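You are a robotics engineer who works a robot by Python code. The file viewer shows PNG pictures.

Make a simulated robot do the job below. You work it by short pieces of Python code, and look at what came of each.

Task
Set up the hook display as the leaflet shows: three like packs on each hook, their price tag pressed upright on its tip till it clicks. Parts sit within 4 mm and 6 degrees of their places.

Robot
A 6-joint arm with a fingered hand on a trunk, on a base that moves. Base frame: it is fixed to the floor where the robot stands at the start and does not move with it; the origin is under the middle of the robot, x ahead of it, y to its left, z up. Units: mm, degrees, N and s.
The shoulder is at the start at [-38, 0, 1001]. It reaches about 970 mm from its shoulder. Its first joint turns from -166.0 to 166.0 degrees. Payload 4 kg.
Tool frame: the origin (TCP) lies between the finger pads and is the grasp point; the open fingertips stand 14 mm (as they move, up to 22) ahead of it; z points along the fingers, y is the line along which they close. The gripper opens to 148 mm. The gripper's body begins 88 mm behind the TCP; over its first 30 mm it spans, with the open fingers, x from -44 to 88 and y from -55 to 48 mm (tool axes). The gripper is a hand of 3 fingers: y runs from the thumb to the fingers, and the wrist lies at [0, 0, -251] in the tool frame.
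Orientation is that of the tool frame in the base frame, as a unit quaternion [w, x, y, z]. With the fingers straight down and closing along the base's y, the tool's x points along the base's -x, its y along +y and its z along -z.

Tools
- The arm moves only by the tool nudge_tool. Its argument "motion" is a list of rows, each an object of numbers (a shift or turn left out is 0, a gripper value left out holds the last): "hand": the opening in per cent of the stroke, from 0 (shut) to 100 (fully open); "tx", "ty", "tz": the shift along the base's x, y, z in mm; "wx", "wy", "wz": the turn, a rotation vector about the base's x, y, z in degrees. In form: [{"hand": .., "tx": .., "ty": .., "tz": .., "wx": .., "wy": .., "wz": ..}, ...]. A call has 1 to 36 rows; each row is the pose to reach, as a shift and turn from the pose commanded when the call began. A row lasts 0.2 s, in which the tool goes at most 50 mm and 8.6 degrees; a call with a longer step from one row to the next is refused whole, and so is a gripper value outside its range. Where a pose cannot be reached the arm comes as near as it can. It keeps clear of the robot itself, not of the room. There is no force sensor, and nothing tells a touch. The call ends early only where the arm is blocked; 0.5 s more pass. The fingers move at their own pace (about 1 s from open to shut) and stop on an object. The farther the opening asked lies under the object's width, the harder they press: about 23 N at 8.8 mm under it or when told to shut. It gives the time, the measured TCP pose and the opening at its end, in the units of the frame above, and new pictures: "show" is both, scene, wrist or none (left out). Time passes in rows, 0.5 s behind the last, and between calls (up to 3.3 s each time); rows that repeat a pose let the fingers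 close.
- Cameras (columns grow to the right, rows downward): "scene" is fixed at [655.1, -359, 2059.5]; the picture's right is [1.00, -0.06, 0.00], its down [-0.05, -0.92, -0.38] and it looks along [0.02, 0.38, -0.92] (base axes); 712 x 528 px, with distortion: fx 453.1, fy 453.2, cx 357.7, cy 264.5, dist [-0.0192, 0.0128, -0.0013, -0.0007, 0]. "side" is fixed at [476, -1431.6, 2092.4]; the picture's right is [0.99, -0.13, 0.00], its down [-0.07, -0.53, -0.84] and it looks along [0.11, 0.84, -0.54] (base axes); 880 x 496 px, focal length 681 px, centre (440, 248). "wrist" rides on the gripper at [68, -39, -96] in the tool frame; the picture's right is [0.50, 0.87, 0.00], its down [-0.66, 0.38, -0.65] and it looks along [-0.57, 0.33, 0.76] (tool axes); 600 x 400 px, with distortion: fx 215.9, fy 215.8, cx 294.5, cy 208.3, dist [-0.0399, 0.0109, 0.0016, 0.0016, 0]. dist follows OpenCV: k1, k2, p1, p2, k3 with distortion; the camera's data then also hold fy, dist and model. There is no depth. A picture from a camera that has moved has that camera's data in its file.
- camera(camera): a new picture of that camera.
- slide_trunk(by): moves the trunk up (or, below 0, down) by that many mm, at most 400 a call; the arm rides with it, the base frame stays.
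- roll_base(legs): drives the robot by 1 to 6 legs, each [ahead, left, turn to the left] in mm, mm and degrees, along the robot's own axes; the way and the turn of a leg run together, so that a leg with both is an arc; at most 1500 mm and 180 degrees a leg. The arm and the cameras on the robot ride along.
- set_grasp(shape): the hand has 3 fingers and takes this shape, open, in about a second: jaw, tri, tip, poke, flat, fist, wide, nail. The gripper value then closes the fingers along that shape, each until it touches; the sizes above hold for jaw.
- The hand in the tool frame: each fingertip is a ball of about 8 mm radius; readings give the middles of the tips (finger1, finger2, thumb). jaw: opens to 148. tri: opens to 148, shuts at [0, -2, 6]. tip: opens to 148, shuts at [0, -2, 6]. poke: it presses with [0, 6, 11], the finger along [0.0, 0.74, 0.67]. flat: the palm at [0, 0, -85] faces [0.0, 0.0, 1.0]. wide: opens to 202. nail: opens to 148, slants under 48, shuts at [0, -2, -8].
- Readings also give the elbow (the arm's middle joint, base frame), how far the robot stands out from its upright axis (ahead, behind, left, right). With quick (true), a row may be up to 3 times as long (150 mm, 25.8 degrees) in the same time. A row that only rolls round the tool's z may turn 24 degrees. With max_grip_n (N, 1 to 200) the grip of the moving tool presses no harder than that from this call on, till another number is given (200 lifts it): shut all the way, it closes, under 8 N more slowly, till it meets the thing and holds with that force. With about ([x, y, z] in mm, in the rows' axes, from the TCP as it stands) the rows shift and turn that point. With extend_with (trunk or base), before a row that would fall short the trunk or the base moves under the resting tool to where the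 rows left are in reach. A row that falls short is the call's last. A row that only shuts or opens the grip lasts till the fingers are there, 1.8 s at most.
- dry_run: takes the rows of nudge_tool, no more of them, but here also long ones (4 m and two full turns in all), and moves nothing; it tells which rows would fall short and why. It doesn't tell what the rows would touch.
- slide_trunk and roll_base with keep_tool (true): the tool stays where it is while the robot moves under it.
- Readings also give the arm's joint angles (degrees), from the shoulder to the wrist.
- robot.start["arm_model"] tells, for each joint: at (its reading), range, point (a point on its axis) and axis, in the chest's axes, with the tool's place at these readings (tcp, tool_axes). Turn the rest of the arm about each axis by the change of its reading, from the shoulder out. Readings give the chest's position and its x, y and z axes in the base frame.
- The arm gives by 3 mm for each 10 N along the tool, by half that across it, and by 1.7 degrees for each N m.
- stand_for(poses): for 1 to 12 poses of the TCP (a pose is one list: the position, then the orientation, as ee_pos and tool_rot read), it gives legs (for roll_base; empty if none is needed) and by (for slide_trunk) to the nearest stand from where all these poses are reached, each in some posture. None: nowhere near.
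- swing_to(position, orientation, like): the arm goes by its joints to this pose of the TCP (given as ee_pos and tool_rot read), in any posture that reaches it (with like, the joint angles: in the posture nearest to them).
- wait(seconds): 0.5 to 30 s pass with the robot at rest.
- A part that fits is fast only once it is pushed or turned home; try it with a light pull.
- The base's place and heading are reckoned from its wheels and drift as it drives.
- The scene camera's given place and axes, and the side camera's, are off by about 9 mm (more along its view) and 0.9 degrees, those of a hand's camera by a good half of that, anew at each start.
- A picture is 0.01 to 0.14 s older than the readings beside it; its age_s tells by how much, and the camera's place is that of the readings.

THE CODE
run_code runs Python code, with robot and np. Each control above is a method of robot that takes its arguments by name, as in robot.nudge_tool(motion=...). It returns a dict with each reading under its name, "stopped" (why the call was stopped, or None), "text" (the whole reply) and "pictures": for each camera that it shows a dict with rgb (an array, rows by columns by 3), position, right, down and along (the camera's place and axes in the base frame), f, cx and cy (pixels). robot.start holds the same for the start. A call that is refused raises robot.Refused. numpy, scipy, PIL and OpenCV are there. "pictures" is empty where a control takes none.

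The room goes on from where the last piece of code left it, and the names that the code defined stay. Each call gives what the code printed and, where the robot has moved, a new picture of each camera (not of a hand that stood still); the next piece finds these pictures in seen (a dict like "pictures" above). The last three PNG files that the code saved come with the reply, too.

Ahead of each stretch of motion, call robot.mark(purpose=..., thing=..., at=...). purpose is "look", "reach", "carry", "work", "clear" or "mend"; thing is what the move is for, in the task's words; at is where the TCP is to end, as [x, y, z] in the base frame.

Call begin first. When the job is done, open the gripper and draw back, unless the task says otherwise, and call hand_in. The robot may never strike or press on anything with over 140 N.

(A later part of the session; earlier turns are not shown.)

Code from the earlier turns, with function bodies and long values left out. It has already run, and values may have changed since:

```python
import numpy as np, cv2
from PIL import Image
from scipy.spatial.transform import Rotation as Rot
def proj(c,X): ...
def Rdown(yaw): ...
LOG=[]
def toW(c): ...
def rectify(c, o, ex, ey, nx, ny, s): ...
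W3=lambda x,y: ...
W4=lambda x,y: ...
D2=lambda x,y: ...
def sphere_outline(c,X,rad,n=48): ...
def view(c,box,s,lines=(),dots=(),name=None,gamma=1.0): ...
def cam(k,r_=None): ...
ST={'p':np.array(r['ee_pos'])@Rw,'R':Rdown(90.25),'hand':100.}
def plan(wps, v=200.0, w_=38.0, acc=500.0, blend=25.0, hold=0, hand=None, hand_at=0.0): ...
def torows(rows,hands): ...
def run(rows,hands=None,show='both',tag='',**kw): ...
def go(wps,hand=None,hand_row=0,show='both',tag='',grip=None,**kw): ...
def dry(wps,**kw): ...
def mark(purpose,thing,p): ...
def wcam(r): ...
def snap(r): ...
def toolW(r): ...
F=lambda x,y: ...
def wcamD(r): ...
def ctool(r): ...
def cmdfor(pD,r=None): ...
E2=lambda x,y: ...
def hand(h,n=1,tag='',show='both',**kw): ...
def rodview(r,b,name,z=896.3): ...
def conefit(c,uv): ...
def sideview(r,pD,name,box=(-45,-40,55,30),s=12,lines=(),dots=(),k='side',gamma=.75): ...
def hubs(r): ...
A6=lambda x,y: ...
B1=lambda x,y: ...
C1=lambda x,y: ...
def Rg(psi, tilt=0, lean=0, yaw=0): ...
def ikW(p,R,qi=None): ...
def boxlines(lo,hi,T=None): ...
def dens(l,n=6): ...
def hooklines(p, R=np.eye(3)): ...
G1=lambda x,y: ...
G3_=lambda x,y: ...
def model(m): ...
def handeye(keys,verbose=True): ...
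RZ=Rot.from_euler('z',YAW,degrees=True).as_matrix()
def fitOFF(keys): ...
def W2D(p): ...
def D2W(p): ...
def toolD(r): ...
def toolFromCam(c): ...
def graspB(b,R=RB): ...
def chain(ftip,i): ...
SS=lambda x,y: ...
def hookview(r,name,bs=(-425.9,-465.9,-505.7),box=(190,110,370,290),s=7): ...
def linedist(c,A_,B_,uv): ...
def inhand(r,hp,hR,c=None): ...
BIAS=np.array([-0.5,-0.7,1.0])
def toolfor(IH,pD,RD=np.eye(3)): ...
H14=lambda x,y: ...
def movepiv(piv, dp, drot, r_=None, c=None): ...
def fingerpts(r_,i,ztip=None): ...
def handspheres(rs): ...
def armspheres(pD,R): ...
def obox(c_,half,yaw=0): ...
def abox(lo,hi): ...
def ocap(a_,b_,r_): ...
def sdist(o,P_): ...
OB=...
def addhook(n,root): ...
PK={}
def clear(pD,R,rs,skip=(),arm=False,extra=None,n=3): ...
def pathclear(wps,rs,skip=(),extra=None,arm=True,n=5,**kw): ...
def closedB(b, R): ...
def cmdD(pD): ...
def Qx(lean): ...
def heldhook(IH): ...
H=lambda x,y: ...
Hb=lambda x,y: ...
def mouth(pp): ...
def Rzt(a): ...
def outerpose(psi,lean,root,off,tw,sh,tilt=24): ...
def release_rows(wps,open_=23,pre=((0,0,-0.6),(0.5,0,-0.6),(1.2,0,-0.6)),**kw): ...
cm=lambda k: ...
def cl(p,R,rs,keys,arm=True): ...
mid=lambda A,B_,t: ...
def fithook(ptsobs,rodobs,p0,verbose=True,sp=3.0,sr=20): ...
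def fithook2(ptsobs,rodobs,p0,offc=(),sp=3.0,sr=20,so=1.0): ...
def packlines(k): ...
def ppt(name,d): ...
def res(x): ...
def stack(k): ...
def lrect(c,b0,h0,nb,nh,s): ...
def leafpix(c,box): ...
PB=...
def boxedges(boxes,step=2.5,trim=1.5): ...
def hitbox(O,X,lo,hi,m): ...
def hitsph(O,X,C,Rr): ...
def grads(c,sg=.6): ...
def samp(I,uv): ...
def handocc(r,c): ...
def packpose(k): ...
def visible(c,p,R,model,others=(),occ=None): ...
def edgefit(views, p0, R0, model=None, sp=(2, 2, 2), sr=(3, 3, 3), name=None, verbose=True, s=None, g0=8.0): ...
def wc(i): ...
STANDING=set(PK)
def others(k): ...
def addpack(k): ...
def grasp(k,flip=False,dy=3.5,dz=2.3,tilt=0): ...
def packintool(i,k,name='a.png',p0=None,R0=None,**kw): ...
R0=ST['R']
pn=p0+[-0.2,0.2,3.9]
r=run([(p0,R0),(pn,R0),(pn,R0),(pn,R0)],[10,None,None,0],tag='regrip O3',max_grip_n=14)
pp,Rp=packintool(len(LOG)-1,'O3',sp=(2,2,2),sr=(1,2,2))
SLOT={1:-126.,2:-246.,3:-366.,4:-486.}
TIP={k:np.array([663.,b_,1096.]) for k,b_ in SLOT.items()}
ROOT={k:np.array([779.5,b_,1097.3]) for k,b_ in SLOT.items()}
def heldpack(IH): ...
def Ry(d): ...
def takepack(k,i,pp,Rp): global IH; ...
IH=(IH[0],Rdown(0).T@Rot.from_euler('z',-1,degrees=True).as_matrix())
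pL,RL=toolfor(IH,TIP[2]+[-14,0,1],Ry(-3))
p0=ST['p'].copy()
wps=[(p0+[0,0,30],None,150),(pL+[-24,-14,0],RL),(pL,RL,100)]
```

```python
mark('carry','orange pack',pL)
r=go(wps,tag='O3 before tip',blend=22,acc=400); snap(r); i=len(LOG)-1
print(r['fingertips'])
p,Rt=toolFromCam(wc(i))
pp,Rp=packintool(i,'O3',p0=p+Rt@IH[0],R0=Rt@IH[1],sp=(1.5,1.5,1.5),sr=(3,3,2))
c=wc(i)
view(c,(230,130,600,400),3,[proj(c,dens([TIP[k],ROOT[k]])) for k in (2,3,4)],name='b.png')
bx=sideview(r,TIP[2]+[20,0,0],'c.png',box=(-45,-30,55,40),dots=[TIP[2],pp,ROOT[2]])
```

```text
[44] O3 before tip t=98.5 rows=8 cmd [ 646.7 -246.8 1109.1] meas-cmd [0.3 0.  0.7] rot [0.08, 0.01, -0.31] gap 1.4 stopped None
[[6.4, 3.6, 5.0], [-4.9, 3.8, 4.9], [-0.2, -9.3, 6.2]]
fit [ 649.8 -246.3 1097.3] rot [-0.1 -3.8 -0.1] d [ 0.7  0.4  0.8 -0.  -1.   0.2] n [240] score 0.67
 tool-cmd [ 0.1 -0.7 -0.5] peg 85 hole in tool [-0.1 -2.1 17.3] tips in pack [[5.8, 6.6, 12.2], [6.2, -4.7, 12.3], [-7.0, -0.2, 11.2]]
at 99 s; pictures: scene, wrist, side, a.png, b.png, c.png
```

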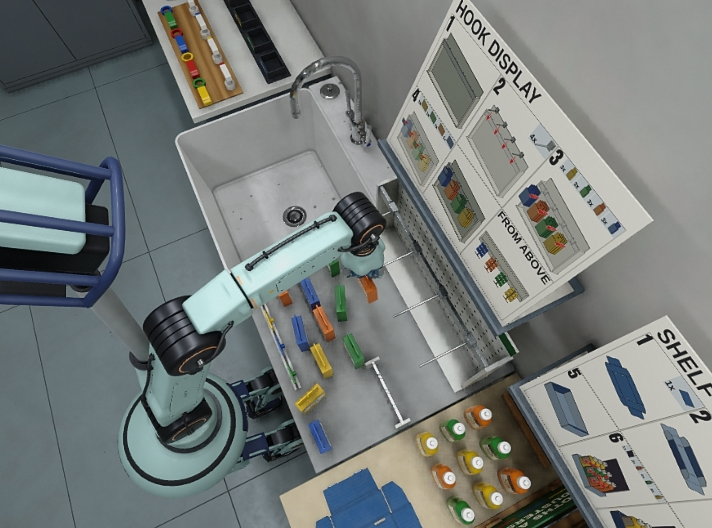

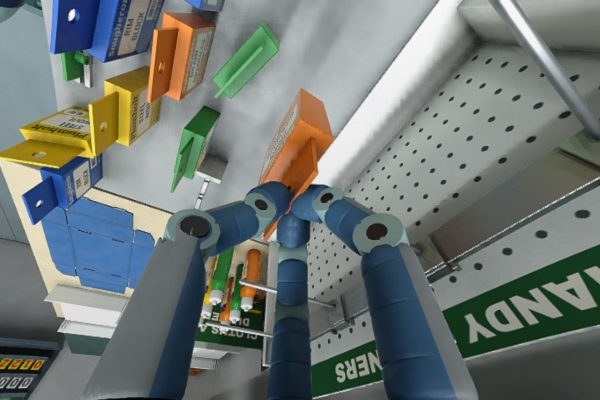

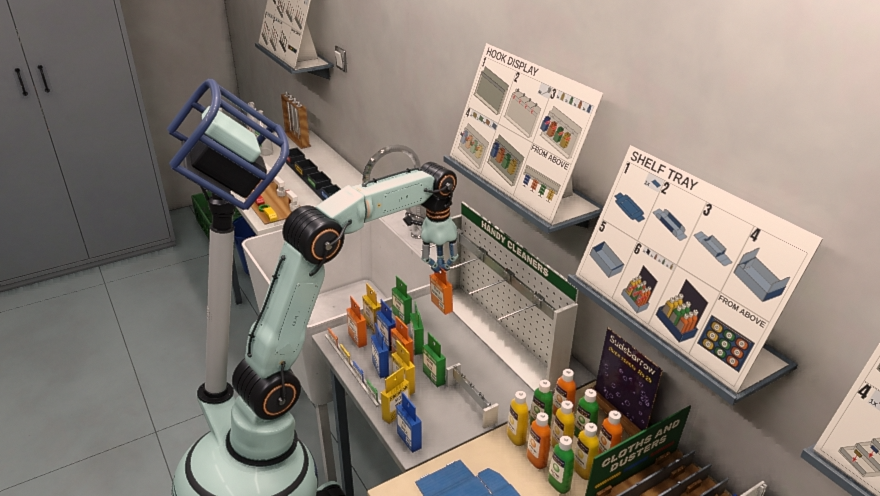

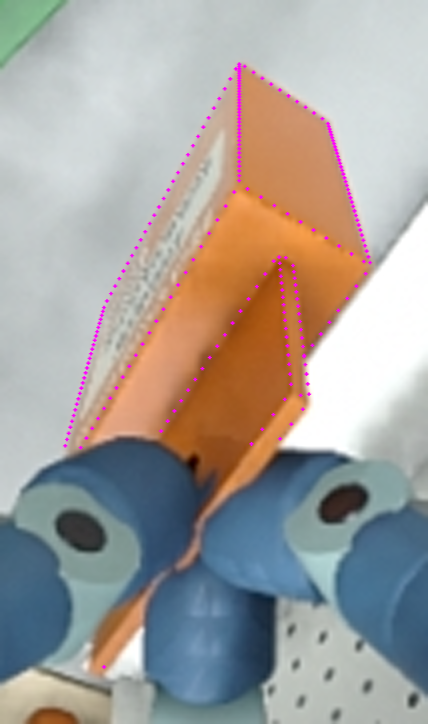

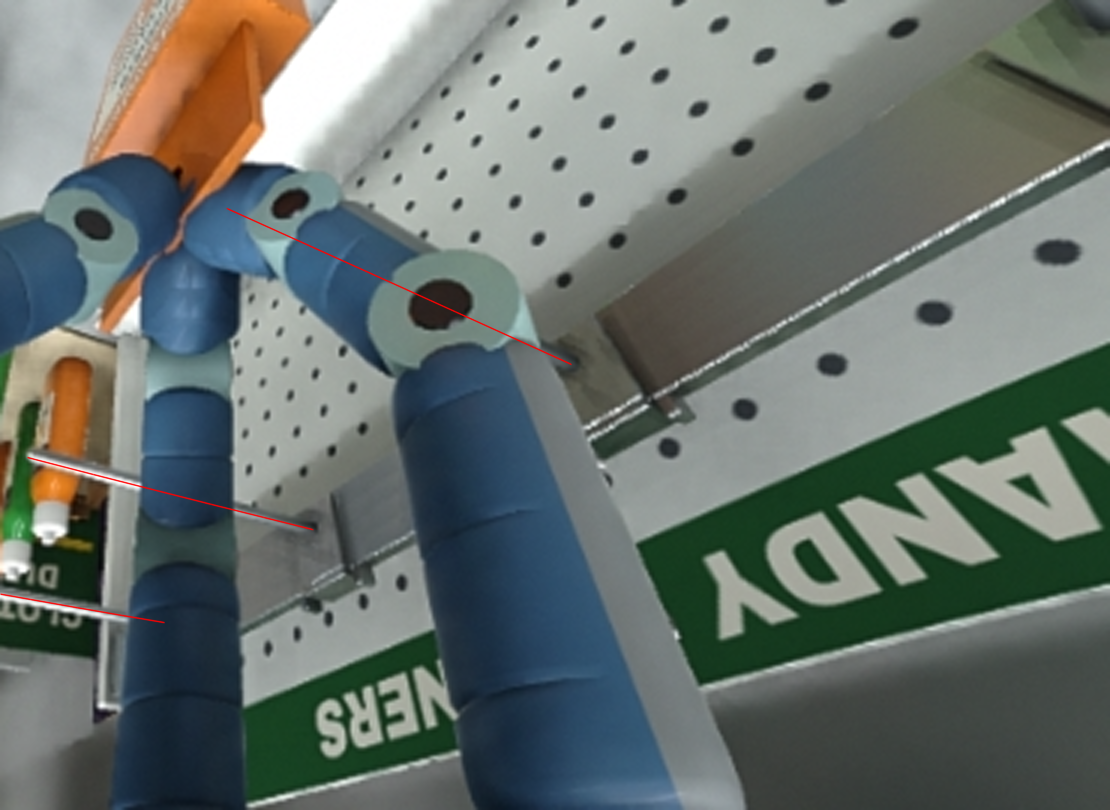

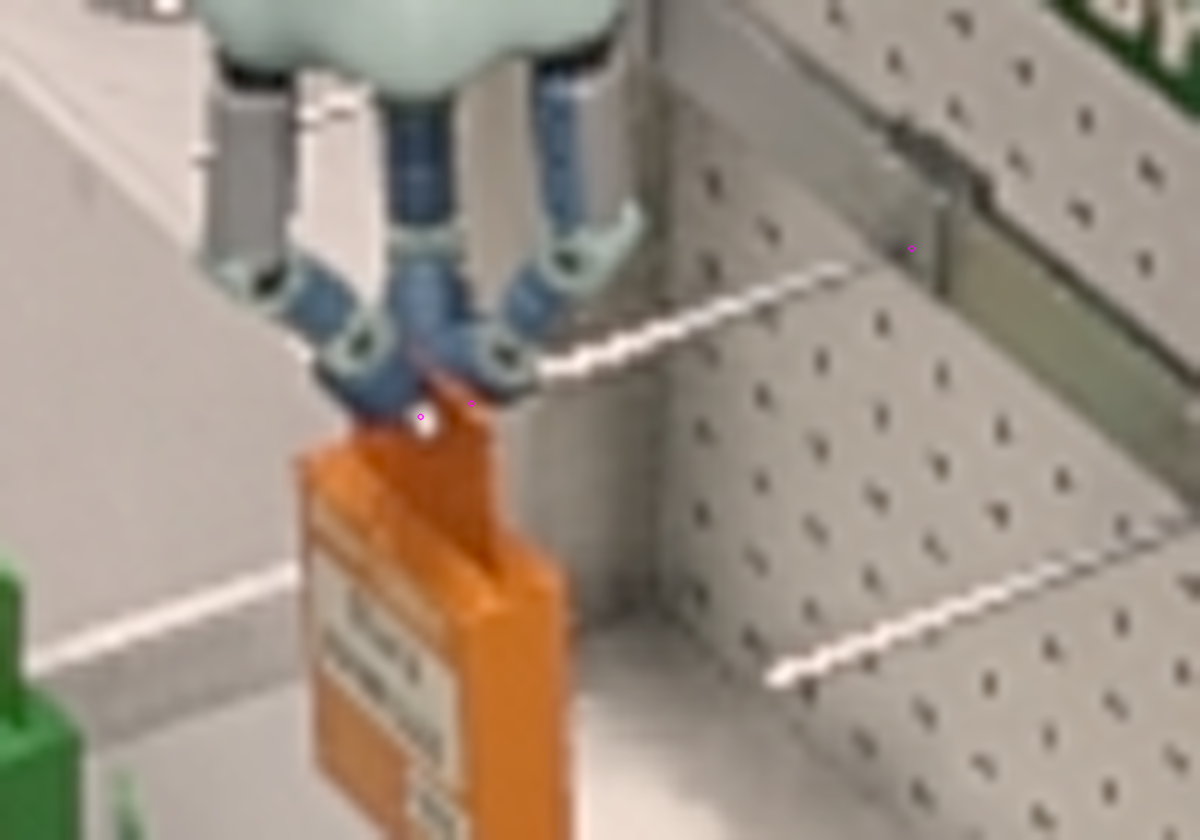

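```python
def rodpts(c,tip,root,occ=None,oth=(),rr=2.0):
    s_=np.linspace(.02,.97,48); X=tip+(root-tip)*s_[:,None]; d=(root-tip)/np.linalg.norm(root-tip); O=c['position']
    ok=np.ones(len(X),bool)
    if occ is not None: ok&=~hitsph(O,X,*occ)
    for (p2,R2,bx_) in oth:
        for lo,hi in bx_: ok&=~hitbox((O-p2)@R2,(X-p2)@R2,lo,hi,3)
    ok&=(X-O)@c['along']>0.4*np.linalg.norm(X-O,axis=1); uv=proj(c,X); H_,W_=c['rgb'].shape[:2]; ok&=(uv[:,0]>6)&(uv[:,0]<W_-7)&(uv[:,1]>6)&(uv[:,1]<H_-7)
    return s_[ok]
def rodoffs(c,tip,root,s_,rr=2.0,w=4):
    # offset (mm, along the normal of the sight plane) of the rod's middle, as a line a+b*s
    O=c['position']; d=(root-tip)/np.linalg.norm(root-tip); n=np.cross(d,tip-O); n/=np.linalg.norm(n); gx,gy=grads(c,.6)
    X=tip+(root-tip)*s_[:,None]; uv=proj(c,X); t=proj(c,X+d)-uv; t/=np.linalg.norm(t,axis=1)[:,None]; nn=np.c_[-t[:,1],t[:,0]]
    offs=np.arange(-w-3,w+3.01,.05); G=[]
    for o_ in offs:
        u=proj(c,X+n*o_); g=np.linalg.norm(samp(gx,u)*nn[:,:1]+samp(gy,u)*nn[:,1:],axis=1); G.append(g/(g+15))
    G=np.array(G); best=(-1,0,0); j=np.arange(len(s_)); f=(s_-s_[0])/(s_[-1]-s_[0])
    for a_ in np.arange(-w,w,.1):
        for b_ in np.arange(-w,w,.1):
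            if abs(a_-b_)>.06*116*(s_[-1]-s_[0])+.1: continue
            m=a_+(b_-a_)*f; sc=np.minimum(G[np.round((m-rr-offs[0])/.05).astype(int),j].mean(),G[np.round((m+rr-offs[0])/.05).astype(int),j].mean())
            sc+=.3*(G[np.round((m-rr-offs[0])/.05).astype(int),j].mean()+G[np.round((m+rr-offs[0])/.05).astype(int),j].mean())
            if sc>best[0]: best=(sc,a_,b_)
    return n,best
HELD={44:(pp,Rp,PB)}
since={1:33,2:27,3:18,4:40}
for k in (1,2,3,4):
    for i in range(since[k],len(LOG)):
        if 'wrist' not in LOG[i]['pictures']: continue
        c=wc(i); s_=rodpts(c,TIP[k],ROOT[k],c['occ'],[HELD[i]] if i in HELD else [])
        if len(s_)>6:
            n,b_=rodoffs(c,TIP[k],ROOT[k],s_); print(k,i,len(s_),'s %.2f..%.2f'%(s_[0],s_[-1]),'dist %.0f'%np.linalg.norm(c['position']-TIP[k]),'n',n.round(2).tolist(),np.round(b_,2).tolist())
```

```text
1 44 36 s 0.16..0.87 dist 130 n [-0.0, 0.91, 0.4] [0.73, -2.1, -1.6]
3 25 21 s 0.02..0.97 dist 253 n [0.01, 0.65, -0.76] [1.06, 3.2, -0.9]
3 26 15 s 0.65..0.93 dist 233 n [0.01, 0.56, -0.83] [0.98, -1.3, 0.7]
3 38 12 s 0.75..0.97 dist 119 n [-0.01, 0.7, 0.71] [0.67, 0.6, 0.8]
3 39 10 s 0.79..0.97 dist 97 n [-0.01, 0.55, 0.84] [0.44, 1.6, 0.3]
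3 44 21 s 0.02..0.97 dist 227 n [0.01, 0.49, -0.87] [0.97, -0.5, 1.9]
4 44 26 s 0.14..0.65 dist 335 n [0.01, 0.33, -0.94] [1.23, -1.2, -0.6]
at 99 s; pictures: none, as the robot has not moved
```

```python
def medcam(k,ii):
    c=cam(k,LOG[ii[0]]); c['rgb']=np.median(np.array([LOG[i]['pictures'][k]['rgb'] for i in ii]),0).astype(np.uint8); return c
def rodstrip(c,tip,root,s=8,h=8):
    O=c['position']; d=(root-tip)/np.linalg.norm(root-tip); n=np.cross(d,tip-O); n/=np.linalg.norm(n)
    im=rectify(c,tip-d*10+n*h,d,-n,140,2*h,s).copy(); im=(255*(im/255.)**.8).astype(np.uint8)
    for x in range(0,im.shape[1],40): im[h*s-1:h*s+1,x:x+4]=(255,0,0)
    im[h*s-25:h*s+25:3,10*s]=(255,0,0); im[-2:]=0
    return im,n
ims=[]
for k,ii in ((1,[34,35,36,37]),(2,[34,35,36,37]),(3,[34,35,36,37]),(4,[41,42,43,44])):
    for kk in ('scene','side'):
        c=medcam(kk,ii); im,n=rodstrip(c,TIP[k],ROOT[k]); ims.append(im)
        print(k,kk,n.round(2).tolist(),np.round(rodoffs(c,TIP[k],ROOT[k],np.linspace(.05,.8,30))[1],2).tolist())
Image.fromarray(np.vstack(ims)).save('a.png')
ims=[]
for k,i in ((1,44),(3,44),(3,25),(3,26),(3,38),(4,44)):
    im,n=rodstrip(wc(i),TIP[k],ROOT[k]); ims.append(im); print(k,i,n.round(2).tolist())
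Image.fromarray(np.vstack(ims)).save('b.png')
```

```text
1 scene [-0.0, 0.9, 0.43] [1.06, 0.1, 0.8]
1 side [-0.01, 0.6, 0.8] [0.71, 0.2, 0.5]
2 scene [-0.0, 0.94, 0.34] [0.7, 2.1, -3.2]
2 side [-0.01, 0.63, 0.78] [0.99, 0.8, 2.9]
3 scene [-0.0, 0.97, 0.23] [0.71, -2.6, 0.4]
3 side [-0.01, 0.67, 0.74] [0.75, 2.7, 0.8]
4 scene [-0.0, 0.99, 0.11] [0.65, -0.7, -0.1]
4 side [-0.01, 0.71, 0.7] [0.85, 0.7, 1.7]
1 44 [-0.0, 0.91, 0.4]
3 44 [0.01, 0.49, -0.87]
3 25 [0.01, 0.65, -0.76]
3 26 [0.01, 0.56, -0.83]
3 38 [-0.01, 0.7, 0.71]
4 44 [0.01, 0.33, -0.94]
at 99 s; pictures: a.png, b.png
```

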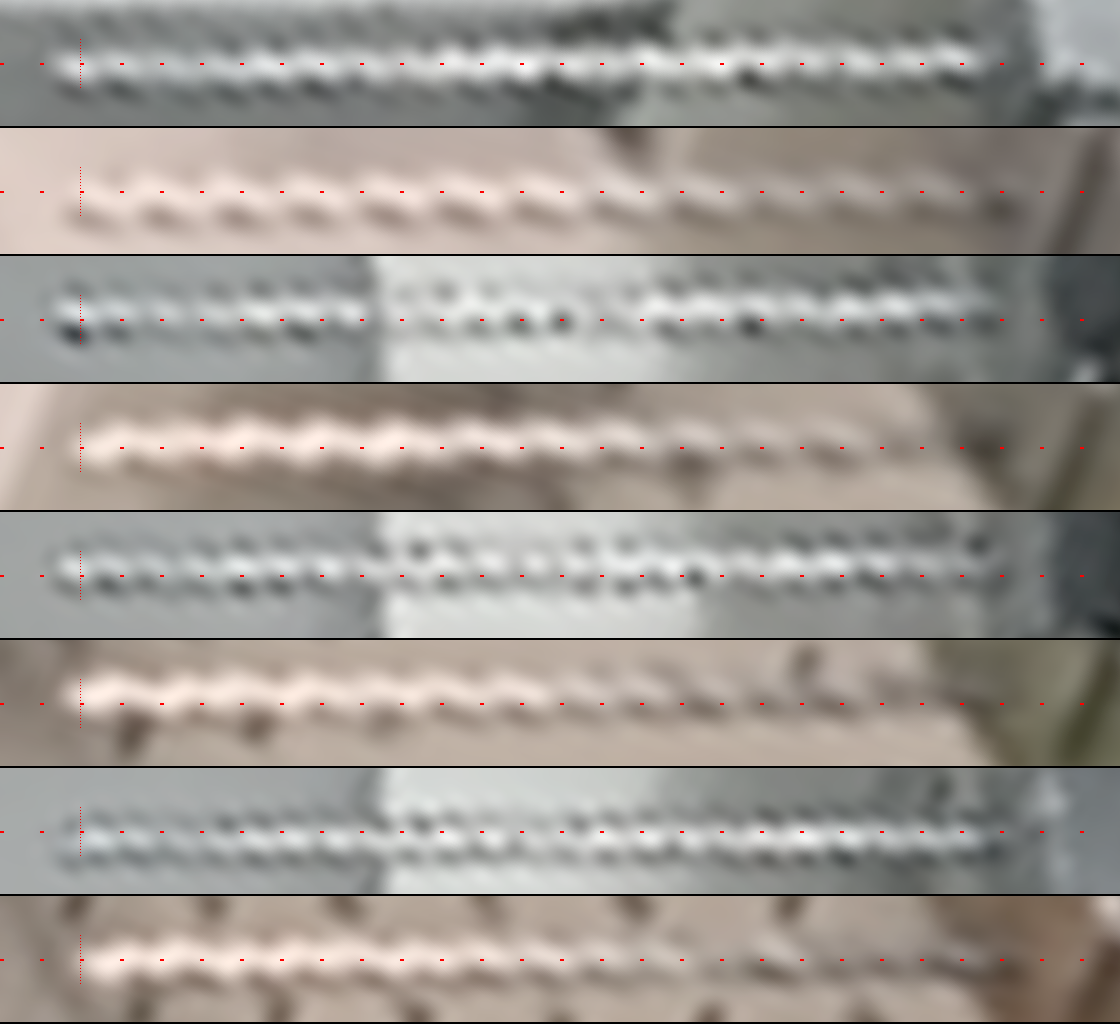

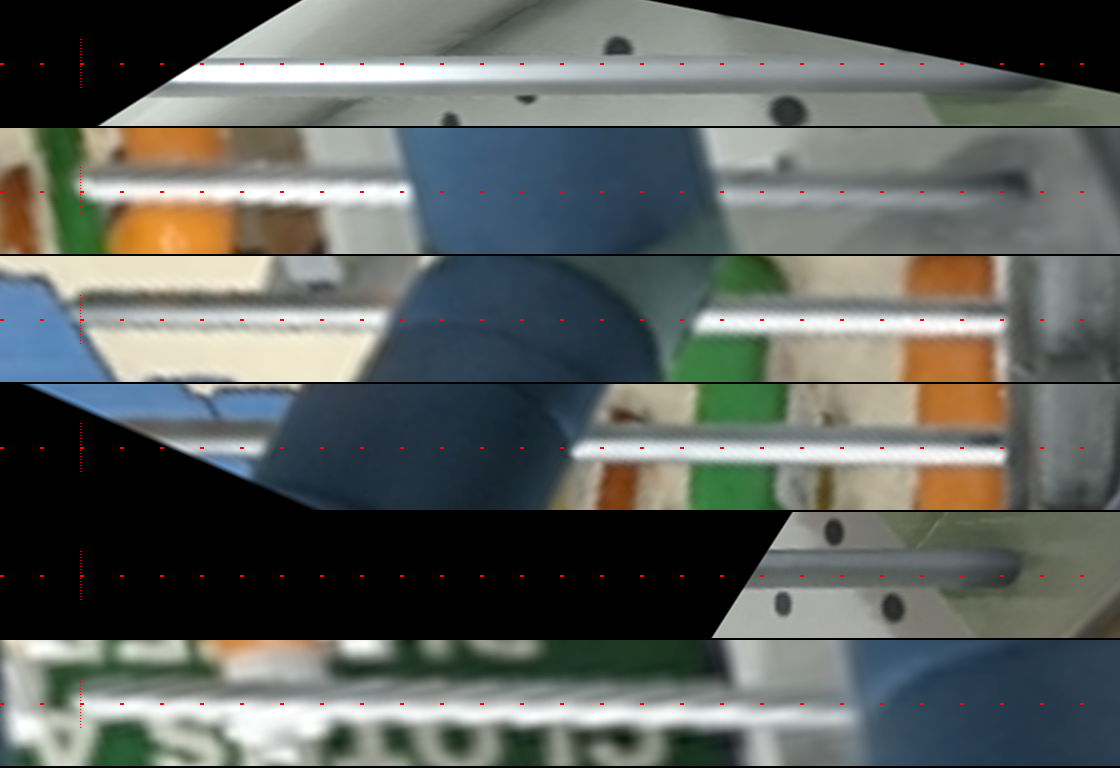

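```python
TIP={1:np.array([663,-127.5,1095.7]),2:np.array([662.7,-245.2,1095.4]),3:np.array([662.7,-364.9,1095.8]),4:np.array([663,-487.0,1095.3])}
ROOT={1:np.array([779.5,-127.5,1097.4]),2:np.array([779.5,-244.9,1097.5]),3:np.array([779.5,-364.9,1097.5]),4:np.array([779.5,-486.8,1097.3])}
for k in SLOT: addhook('D%d'%k,ROOT[k]); OB['rodD%d'%k]=ocap(ROOT[k],TIP[k],2.3)
def rodat(k,a): return TIP[k]+(ROOT[k]-TIP[k])*(a-TIP[k][0])/(ROOT[k][0]-TIP[k][0])
def packto(c,pp,Rp,hole,pitch):
    dr=np.degrees(Rot.from_matrix(Ry(-pitch)@Rp.T).as_rotvec())
    return movepiv(pp,np.array(hole)-pp,dr,c=c)
c=wc(44); p,Rt=toolFromCam(c); IH=(Rt.T@(pp-p),Rt.T@Rp)
for th_ in (10,12,14):
    pe,Re=packto(c,pp,Rp,rodat(2,757)+[0,0,2.1],th_)
    print(th_,np.degrees(np.arcsin(Re[0,2])),clear(W2D(pe)+BIAS,Re,[9,9,11],arm=True,extra=heldpack(IH),n=6))
for i in (17,26,15,25):
    print(i,LOG[i]['tag'],[x for x in clear(*toolD(LOG[i]),[19]*3,arm=True,n=20) if x[1]=='shelf'])
```

```text
10 9.156687143312304 [(-9.8, 'shelf', 'roll'), (0.3, 'leaflet', 'roll'), (5.2, 'rodD2', 'th'), (6.3, 'sadD2', 'f2'), (9.9, 'rail', 'f2'), (46.5, 'panel', 'held')]
12 11.156682314013263 [(-2.0, 'shelf', 'roll'), (4.8, 'rodD2', 'th'), (7.2, 'sadD2', 'f2'), (8.1, 'leaflet', 'roll'), (10.8, 'rail', 'f2'), (42.6, 'panel', 'held')]
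14 13.156677417733604 [(4.4, 'rodD2', 'th'), (5.8, 'shelf', 'roll'), (8.0, 'sadD2', 'f2'), (11.8, 'rail', 'f2'), (16.0, 'leaflet', 'roll'), (38.8, 'panel', 'held')]
17 hook3 seated [(5.8, 'shelf', 'roll')]
26 hook2 seated [(20.4, 'shelf', 'roll')]
15 hook3 above slot3 [(-1.0, 'shelf', 'roll')]
25 hook2 above slot2 [(9.7, 'shelf', 'roll')]
at 99 s; pictures: none, as the robot has not moved
```

```python
def thread(k,i,pp,Rp,a_end,th_end,name,tag):
    global IH
    c=wc(i); p,Rt=toolFromCam(c); IH=(Rt.T@(pp-p),Rt.T@Rp)
    th0=-np.degrees(Rot.from_matrix(Rp).as_rotvec())[1]; th1=min(th0,th_end)
    up=lambda th_:1.3+0.8*th_/14
    w=[(*packto(c,pp,Rp,TIP[k]+[-5,0,up(th1)],th1),45),(*packto(c,pp,Rp,rodat(k,TIP[k][0]+10)+[0,0,up(th1)],th1),45),(*packto(c,pp,Rp,rodat(k,a_end)+[0,0,up(th_end)],th_end),110)]
    pc=pathclear(w,[9,9,11],skip=('rodD%d'%k,),n=4,blend=4,acc=300); print(pc); assert pc[0][0][0]>1.5
    mark('carry',name,w[-1][0])
    r=go(w,tag=tag,blend=4,acc=300); snap(r); return r
r=thread(2,44,pp,Rp,757,13.5,'orange pack','O3 on hook'); i=len(LOG)-1
print(r['fingertips']); p,Rt=toolFromCam(wc(i))
pp,Rp=packintool(i,'O3',p0=p+Rt@IH[0],R0=Rt@IH[1],sp=(1.5,1.5,1.5),sr=(3,3,2))
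bx=sideview(r,TIP[2]+[70,0,0],'c.png',box=(-45,-30,55,40),dots=[TIP[2],pp])
```

```text
([(3.8, 'shelf', 'roll', 7), (7.8, 'sadD2', 'f2', 7), (11.5, 'rail', 'f2', 7), (14.0, 'leaflet', 'roll', 7)], 8)
[45] O3 on hook t=100.5 rows=8 cmd [ 750.9 -245.1 1111. ] meas-cmd [ 0.2 -1.6  0.7] rot [-0.09, 0.08, 0.08] gap 1.5 stopped None
[[4.8, 5.1, 4.1], [-4.9, 3.8, 4.9], [-0.2, -9.3, 6.2]]
fit [ 757.  -244.7 1098.9] rot [ -0.1 -13.    0.7] d [ 0.   0.5  0.1 -0.   0.5  0.3] n [240] score 0.65
 tool-cmd [ 0.1 -0.9 -0.9] peg 60 hole in tool [ 0.3 -2.1 17.2] tips in pack [[7.3, 4.5, 13.1], [6.0, -5.2, 12.3], [-7.1, -0.6, 11.1]]
at 101 s; pictures: scene, wrist, side, a.png, c.png
```

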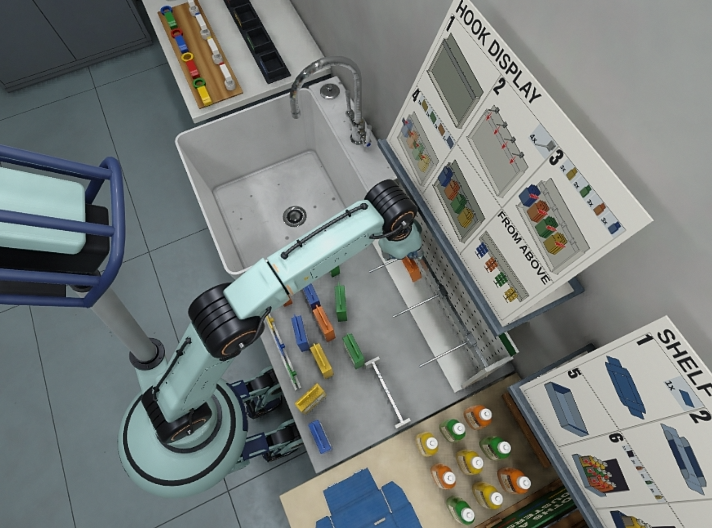

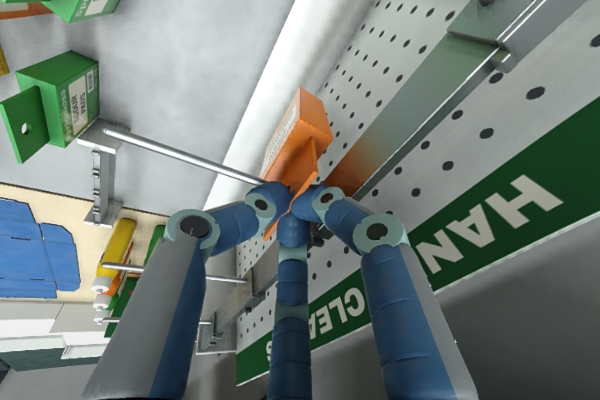

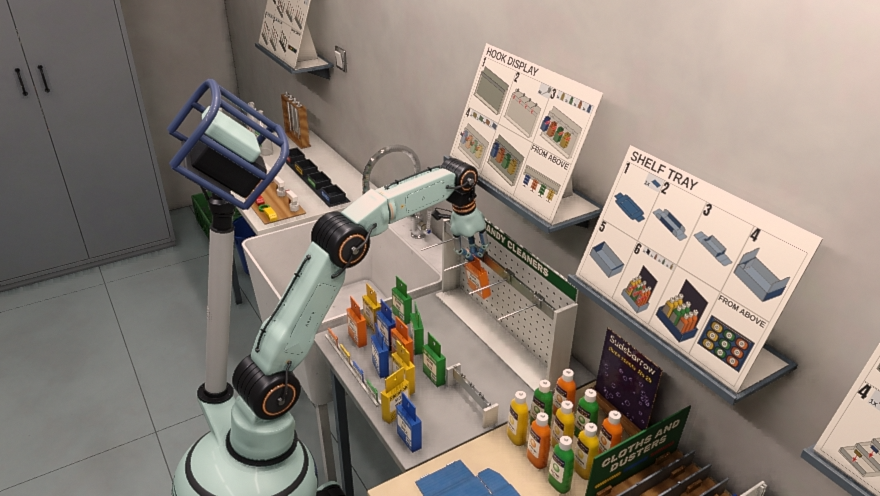

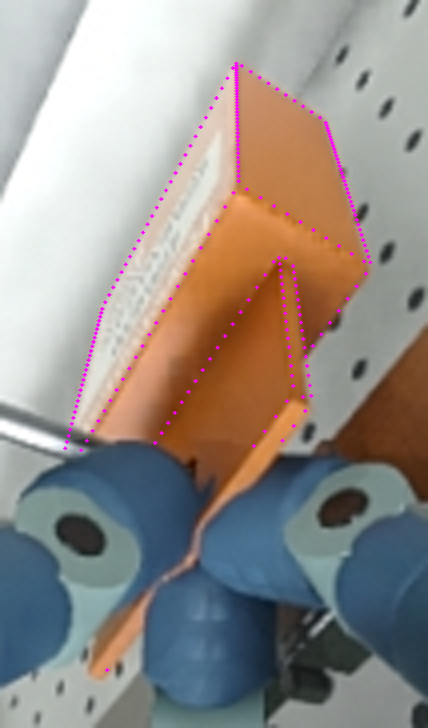

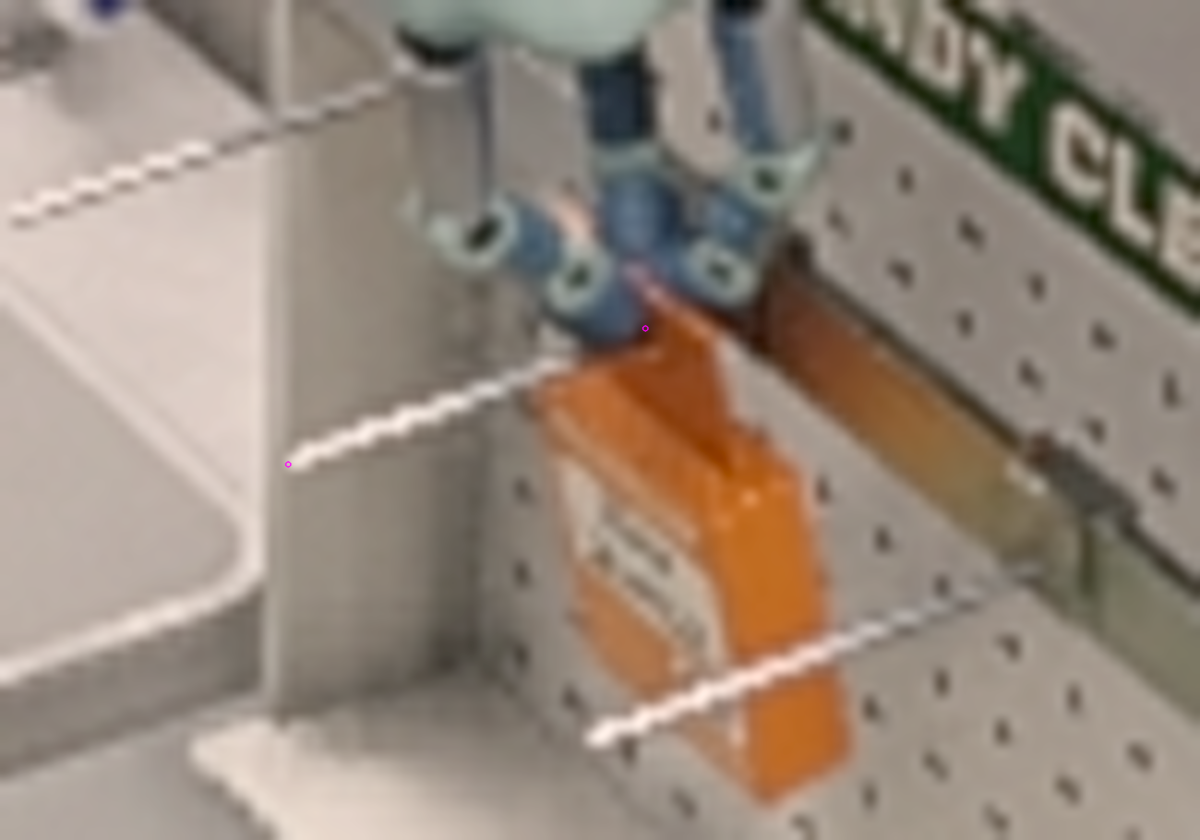

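```python
def letgo(name,tag,open_=14,show='both'):
    p0=ST['p'].copy(); R0=ST['R'].copy(); p1=p0+R0@[0,0.8,0.8]; p2=p0+R0@[0,1.6,0.8]; p3=p0+R0@[0,1.6,-9]; p4=p0+R0@[0,0,-24]
    mark('clear',name,p4)
    return run([(p1,R0),(p2,R0),(p3,R0),(p4,R0)],[None,open_,None,None],show=show,tag=tag)
r=letgo('orange pack','O3 released'); snap(r); i=len(LOG)-1
def hangpose(k,a): return rodat(k,a)+[0,0,-3.8],np.eye(3)
pp,Rp=packintool(i,'O3',p0=hangpose(2,756)[0],R0=np.eye(3),sp=(3,1.5,1.5),sr=(2,7,4))
bx=sideview(r,TIP[2]+[70,0,0],'c.png',box=(-45,-30,55,40),dots=[TIP[2],pp])
```

```text
[46] O3 released t=103.3 rows=4 cmd [ 745.6 -245.1 1134.4] meas-cmd [ 0.1 -1.1  0.8] rot [-0.12, -0.08, 0.08] gap 22.8 stopped None
fit [ 755.3 -245.6 1093.3] rot [ 0.2 -0.9 -0.1] d [-0.7 -0.7  0.   0.2 -0.9 -0.1] n [277] score 0.70
 tool-cmd [-0.6 -1.1 -0.9] peg 61 hole in tool [-0.3 -4.3 46.5] tips in pack [[4.8, 16.7, 42.5], [5.7, -15.0, 42.9], [-22.4, 0.7, 36.2]]
at 103 s; pictures: scene, wrist, side, a.png, c.png
```

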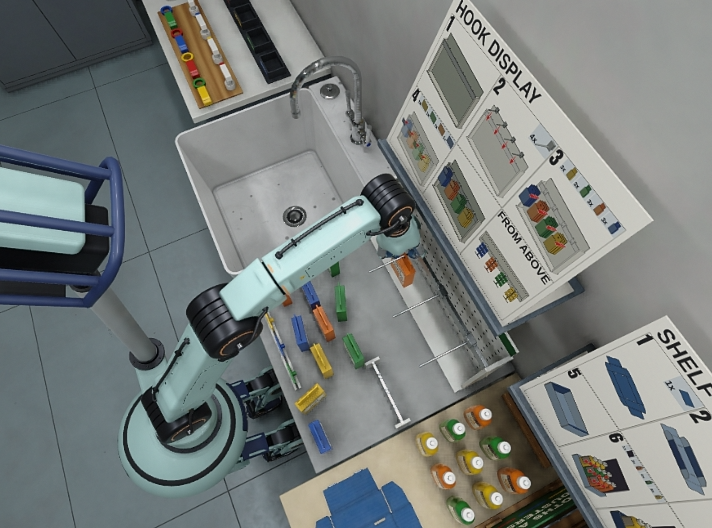

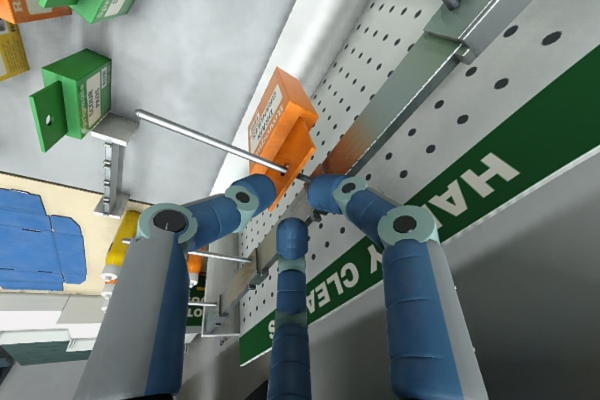

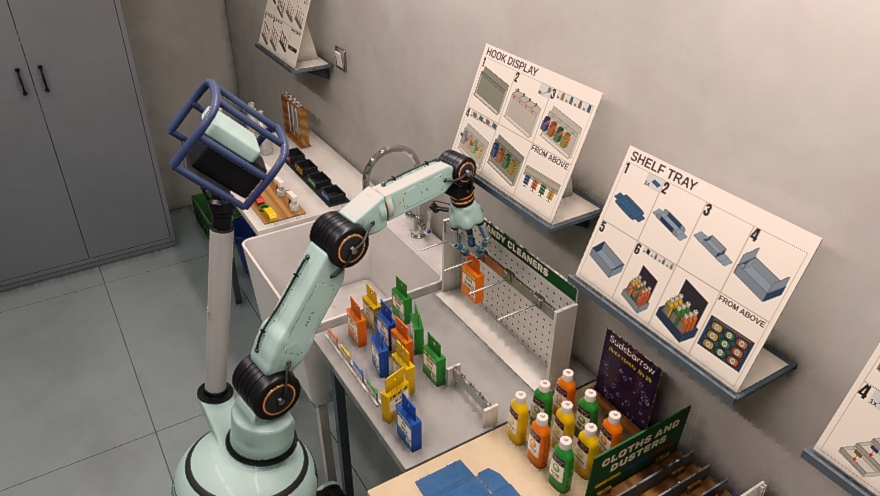

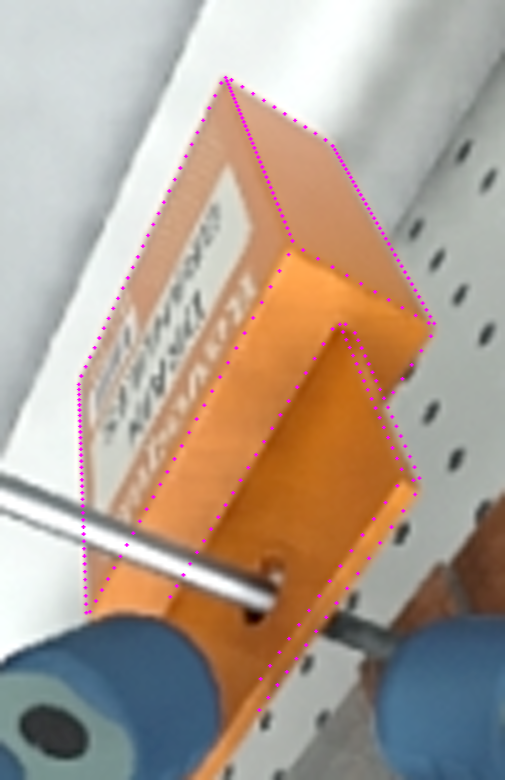

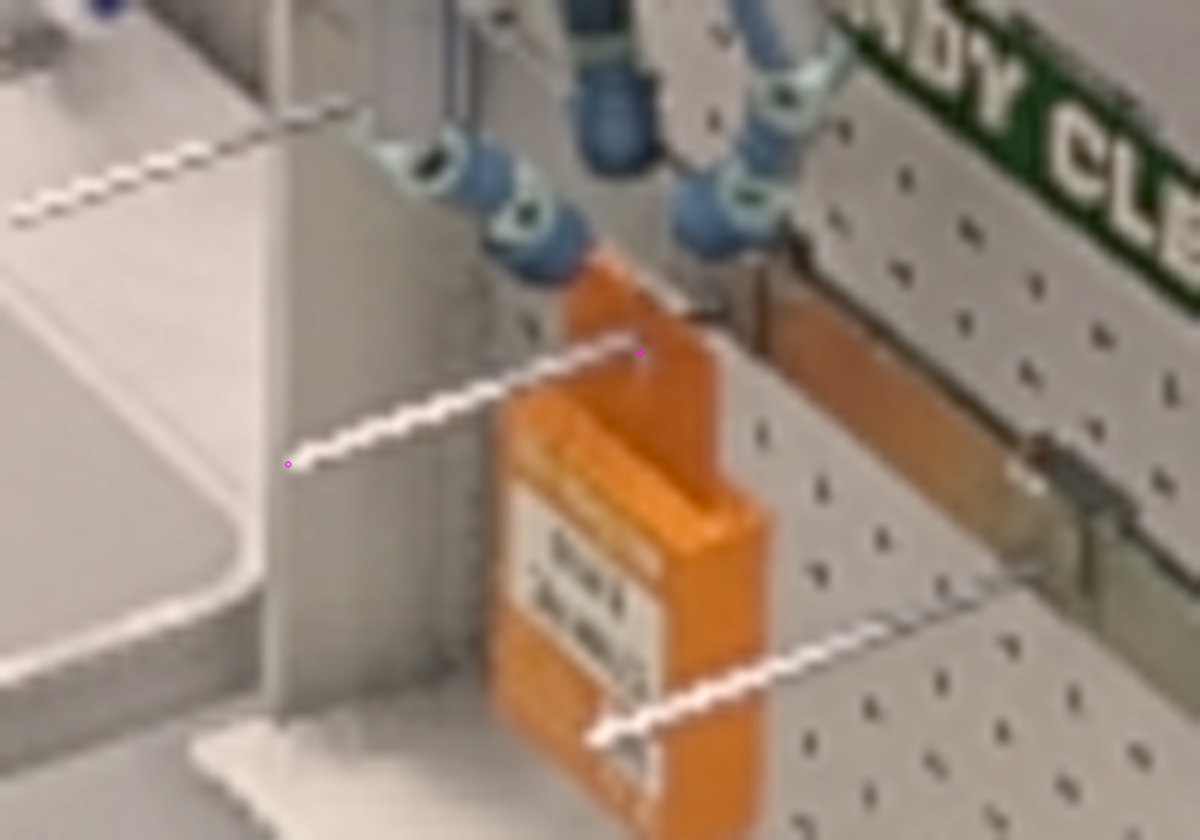

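```python
HUNG={}
def hang(k,pp,Rp):
    HUNG[k]=(pp.copy(),Rp.copy())
    for n,(lo,hi) in zip(('hbody','htab'),PB): OB[n+k]=('b',pp+Rp@((lo+hi)/2),(hi-lo)/2,Rp)
def others(k): return [(*packpose(j),PB) for j in STANDING if j!=k]+[(*HUNG[j],PB) for j in HUNG if j!=k]
hang('O3',pp,Rp)
im,n=rodstrip(wc(46),TIP[2],ROOT[2]); Image.fromarray(im).save('b.png'); print(n)
COL={'O':'orange pack','G':'green pack','Y':'yellow pack','B':'blue pack'}
GB=np.array([0.9,1.1,1.5]); LB=np.array([0,0.9,0.7])
def refit(k,ii):
    V=[(wc(i),others(k),wc(i)['occ'],1.) for i in ii]
    p_,R_=edgefit(V,*packpose(k),sp=(1.5,1.5,.5),sr=(0,0,1.5))
    PK[k]=[np.array([p_[0],p_[1],989.]),np.degrees(np.arctan2(R_[1,0],R_[0,0]))]; addpack(k)
def reachplan(k,tilt=0,flip=False,via=None):
    pg,Rgp=grasp(k,flip,dy=3.2,dz=-1.4,tilt=tilt); pg=cmdD(pg+GB); p0=ST['p'].copy()
    if via is None:
        a1=max(pg[0]+12,min(615,p0[0]-40)) if pg[0]<605 else pg[0]-4
        f=np.clip((p0[0]-a1)/max(p0[0]-pg[0],1),0,1)
        via=[np.array([a1,p0[1]+(pg[1]-p0[1])*min(f,.9),max(p0[2]-4,1128)])]
    w=[]; 
    for j,v in enumerate(via): w.append((v,mid((p0,ST['R']),(pg,Rgp),.75*(j+1)/len(via))[1]))
    return w+[(pg+[0,0,42],Rgp),(pg,Rgp,90)]
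def reach(k,w,minc=3.):
    pc=pathclear(w,[21.5]*3,n=5,blend=25,w_=41); print(pc); assert pc[0][0][0]>minc
    mark('reach',COL[k[0]],w[-1][0])
    r=go(w,hand=18,hand_row=3,blend=25,w_=41,tag='at '+k); i=len(LOG)-1
    pp,Rp=packintool(i,k,sp=(2,2,2),sr=(.5,.5,2)); return i,pp,Rp
def pinch(k,i,pp,Rp):
    p,Rt=toolFromCam(wc(i)); h=Rt.T@(pp-p); e=h-[0,-3.2,17.3]
    assert abs(e).max()<3.5,e
    e=np.where(abs(e)>[.8,1.2,.5],e,0); pn=ST['p']+RZ.T@Rt@e; R0=ST['R']
    rows=[(pn,R0)]*(2 if abs(e).max()>0 else 1)
    r=run(rows,[None]*(len(rows)-1)+[0],tag='grip '+k,max_grip_n=14); i=len(LOG)-1
    pp,Rp=packintool(i,k,p0=pp,R0=Rp,sp=(1.5,1.5,1.5),sr=(1,2,2)); return i,pp,Rp
refit('G2',[44,25,30])
w=reachplan('G2'); print([x[0] for x in w])
i,pp,Rp=reach('G2',w)
i,pp,Rp=pinch('G2',i,pp,Rp)
```

```text
[ 0.   0.9 -0.5]
fit [ 590.3 -226.6  973.3] rot [  0.    0.  -20.4] d [ 0.5 -0.2  0.2 -0.5] n [281, 209, 206] score 0.71
[array([ 615. , -230.9, 1130.4]), array([ 589.8, -228.2, 1027.8]), array([ 589.8, -228.2,  985.8])]
([(4.7, 'tabG2', 'f1', 9), (10.7, 'shelf', 'roll', 0), (19.1, 'leaflet', 'roll', 0), (19.3, 'htabO3', 'f1', 0), (21.3, 'sadD2', 'f2', 0)], 10)
[47] at G2 t=105.7 rows=10 cmd [ 589.8 -228.2  985.8] meas-cmd [0.7 0.3 1.6] rot [-0.15, 0.06, 0.01] gap 26.9 stopped None
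fit [ 589.5 -226.   974.5] rot [ -0.2   0.2 -20.4] d [-0.7  0.6  1.4 -0.2  0.2 -0.1] n [270] score 0.65
 tool-cmd [-0.6 -0.3 -0.4] peg 20 hole in tool [-0.6 -4.1 17. ] tips in pack [[15.4, 18.2, 11.5], [14.9, -17.7, 11.2], [-16.7, 0.2, 11.1]]
[48] grip G2 t=107.2 rows=1 cmd [ 589.8 -228.2  985.8] meas-cmd [0.7 0.2 1.9] rot [-0.15, 0.06, 0.01] gap 2.3 stopped None
fit [ 590.4 -225.8  974.7] rot [ -0.3   0.7 -21.3] d [ 0.9  0.2  0.2  0.   0.5 -0.8] n [241] score 0.62
 tool-cmd [-0.8 -0.6 -0.3] peg 28 hole in tool [ 0.3 -3.2 16.9] tips in pack [[8.0, 7.7, 12.5], [8.4, -6.1, 11.3], [-6.9, -0.2, 10.2]]
at 107 s; pictures: scene, wrist, side, b.png, a.png
```

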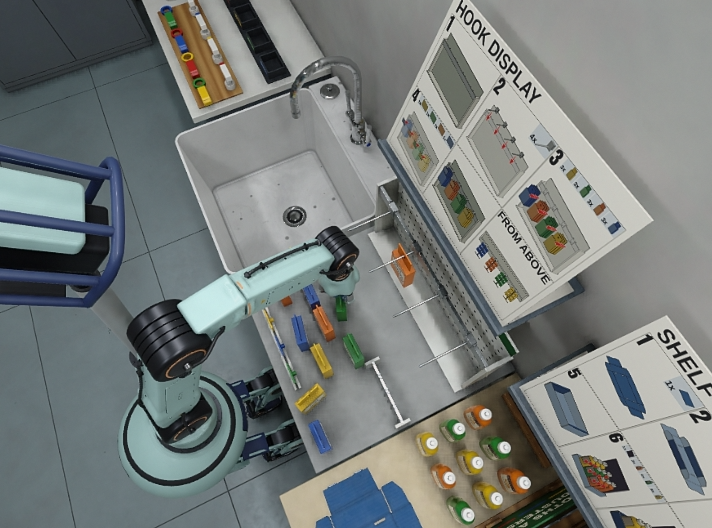

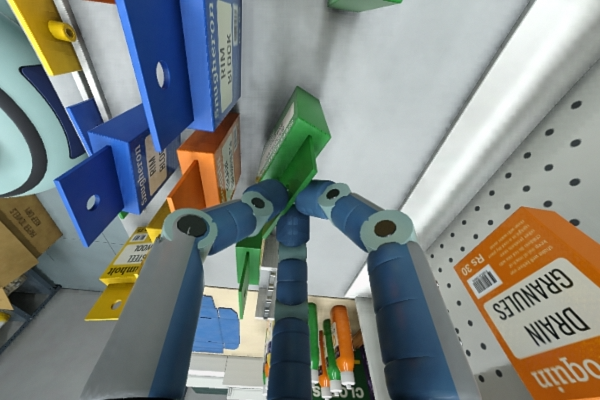

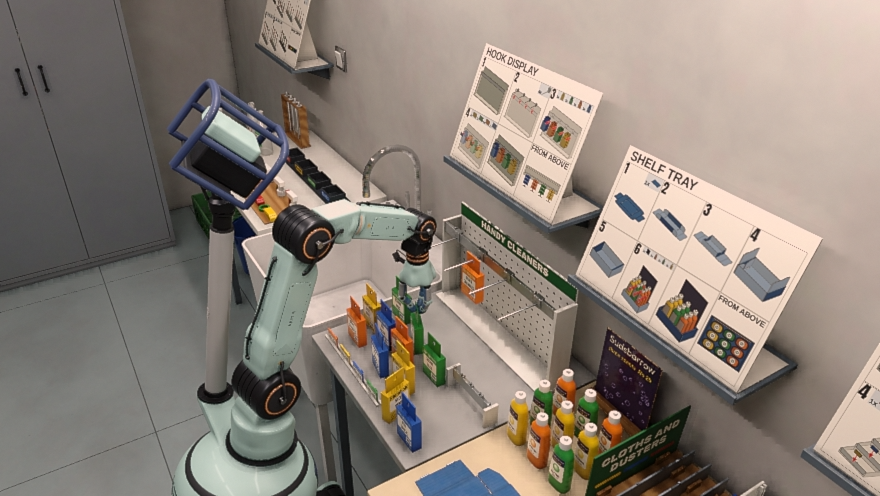

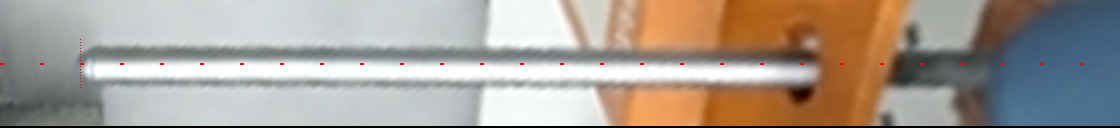

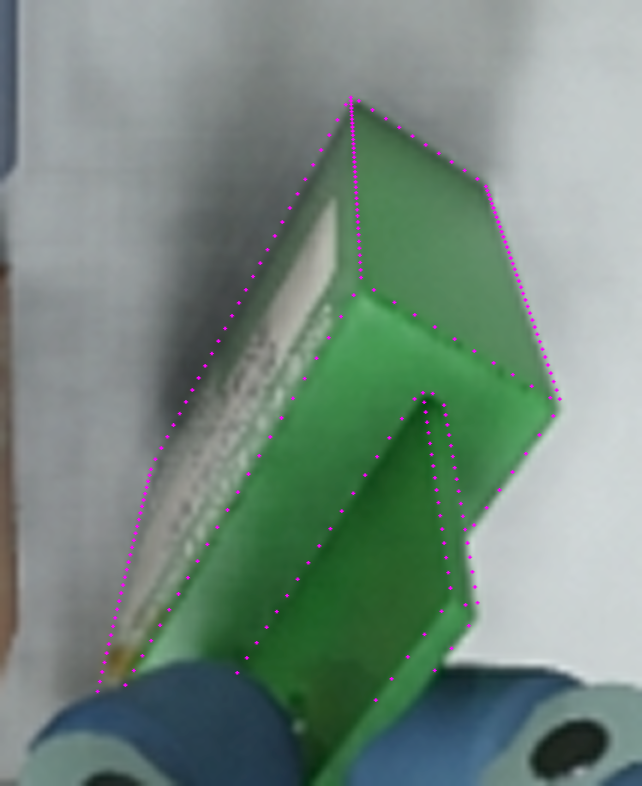

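```python
pp,Rp=packintool(48,'G2',sp=(1.5,1.5,.4),sr=(.5,1,2))
A_=[view(LOG[j]['pictures']['wrist'],(255,125,345,250),7,gamma=.7) for j in (44,48)]
c=wc(48); 
for x in ([-1.35,29.7,15.9],[1.35,29.7,15.9],[-1.35,29.7,-28.1],[1.35,29.7,-28.1],[-12.7,35.8,-28.1],[12.7,35.8,-28.1],[-1.35,-29.7,15.9]):
    u=(proj(c,pp+Rp@x)[0]-[255,125]+.5)*7-.5; cv2.circle(A_[1],(int(u[0]),int(u[1])),3,(255,0,255),1)
Image.fromarray(np.hstack(A_)).save('b.png'); print(PB)
```

```text
fit [ 591.1 -226.5  973.1] rot [ -0.1   0.5 -20. ] d [ 0.8  0.1  0.  -0.1  0.5  0.4] n [241] score 0.61
 tool-cmd [-0.8 -0.6 -0.3] peg 28 hole in tool [-0.1 -2.4 18.4] tips in pack [[7.3, 8.1, 14.0], [7.4, -5.8, 12.8], [-7.7, 0.4, 11.8]]
[(array([ -12.7,  -35.8, -118.2]), array([ 12.7,  35.8, -28.2])), (array([ -1.4, -29.7, -28.2]), array([ 1.4, 29.7, 15.8]))]
at 107 s; pictures: a.png, b.png
```

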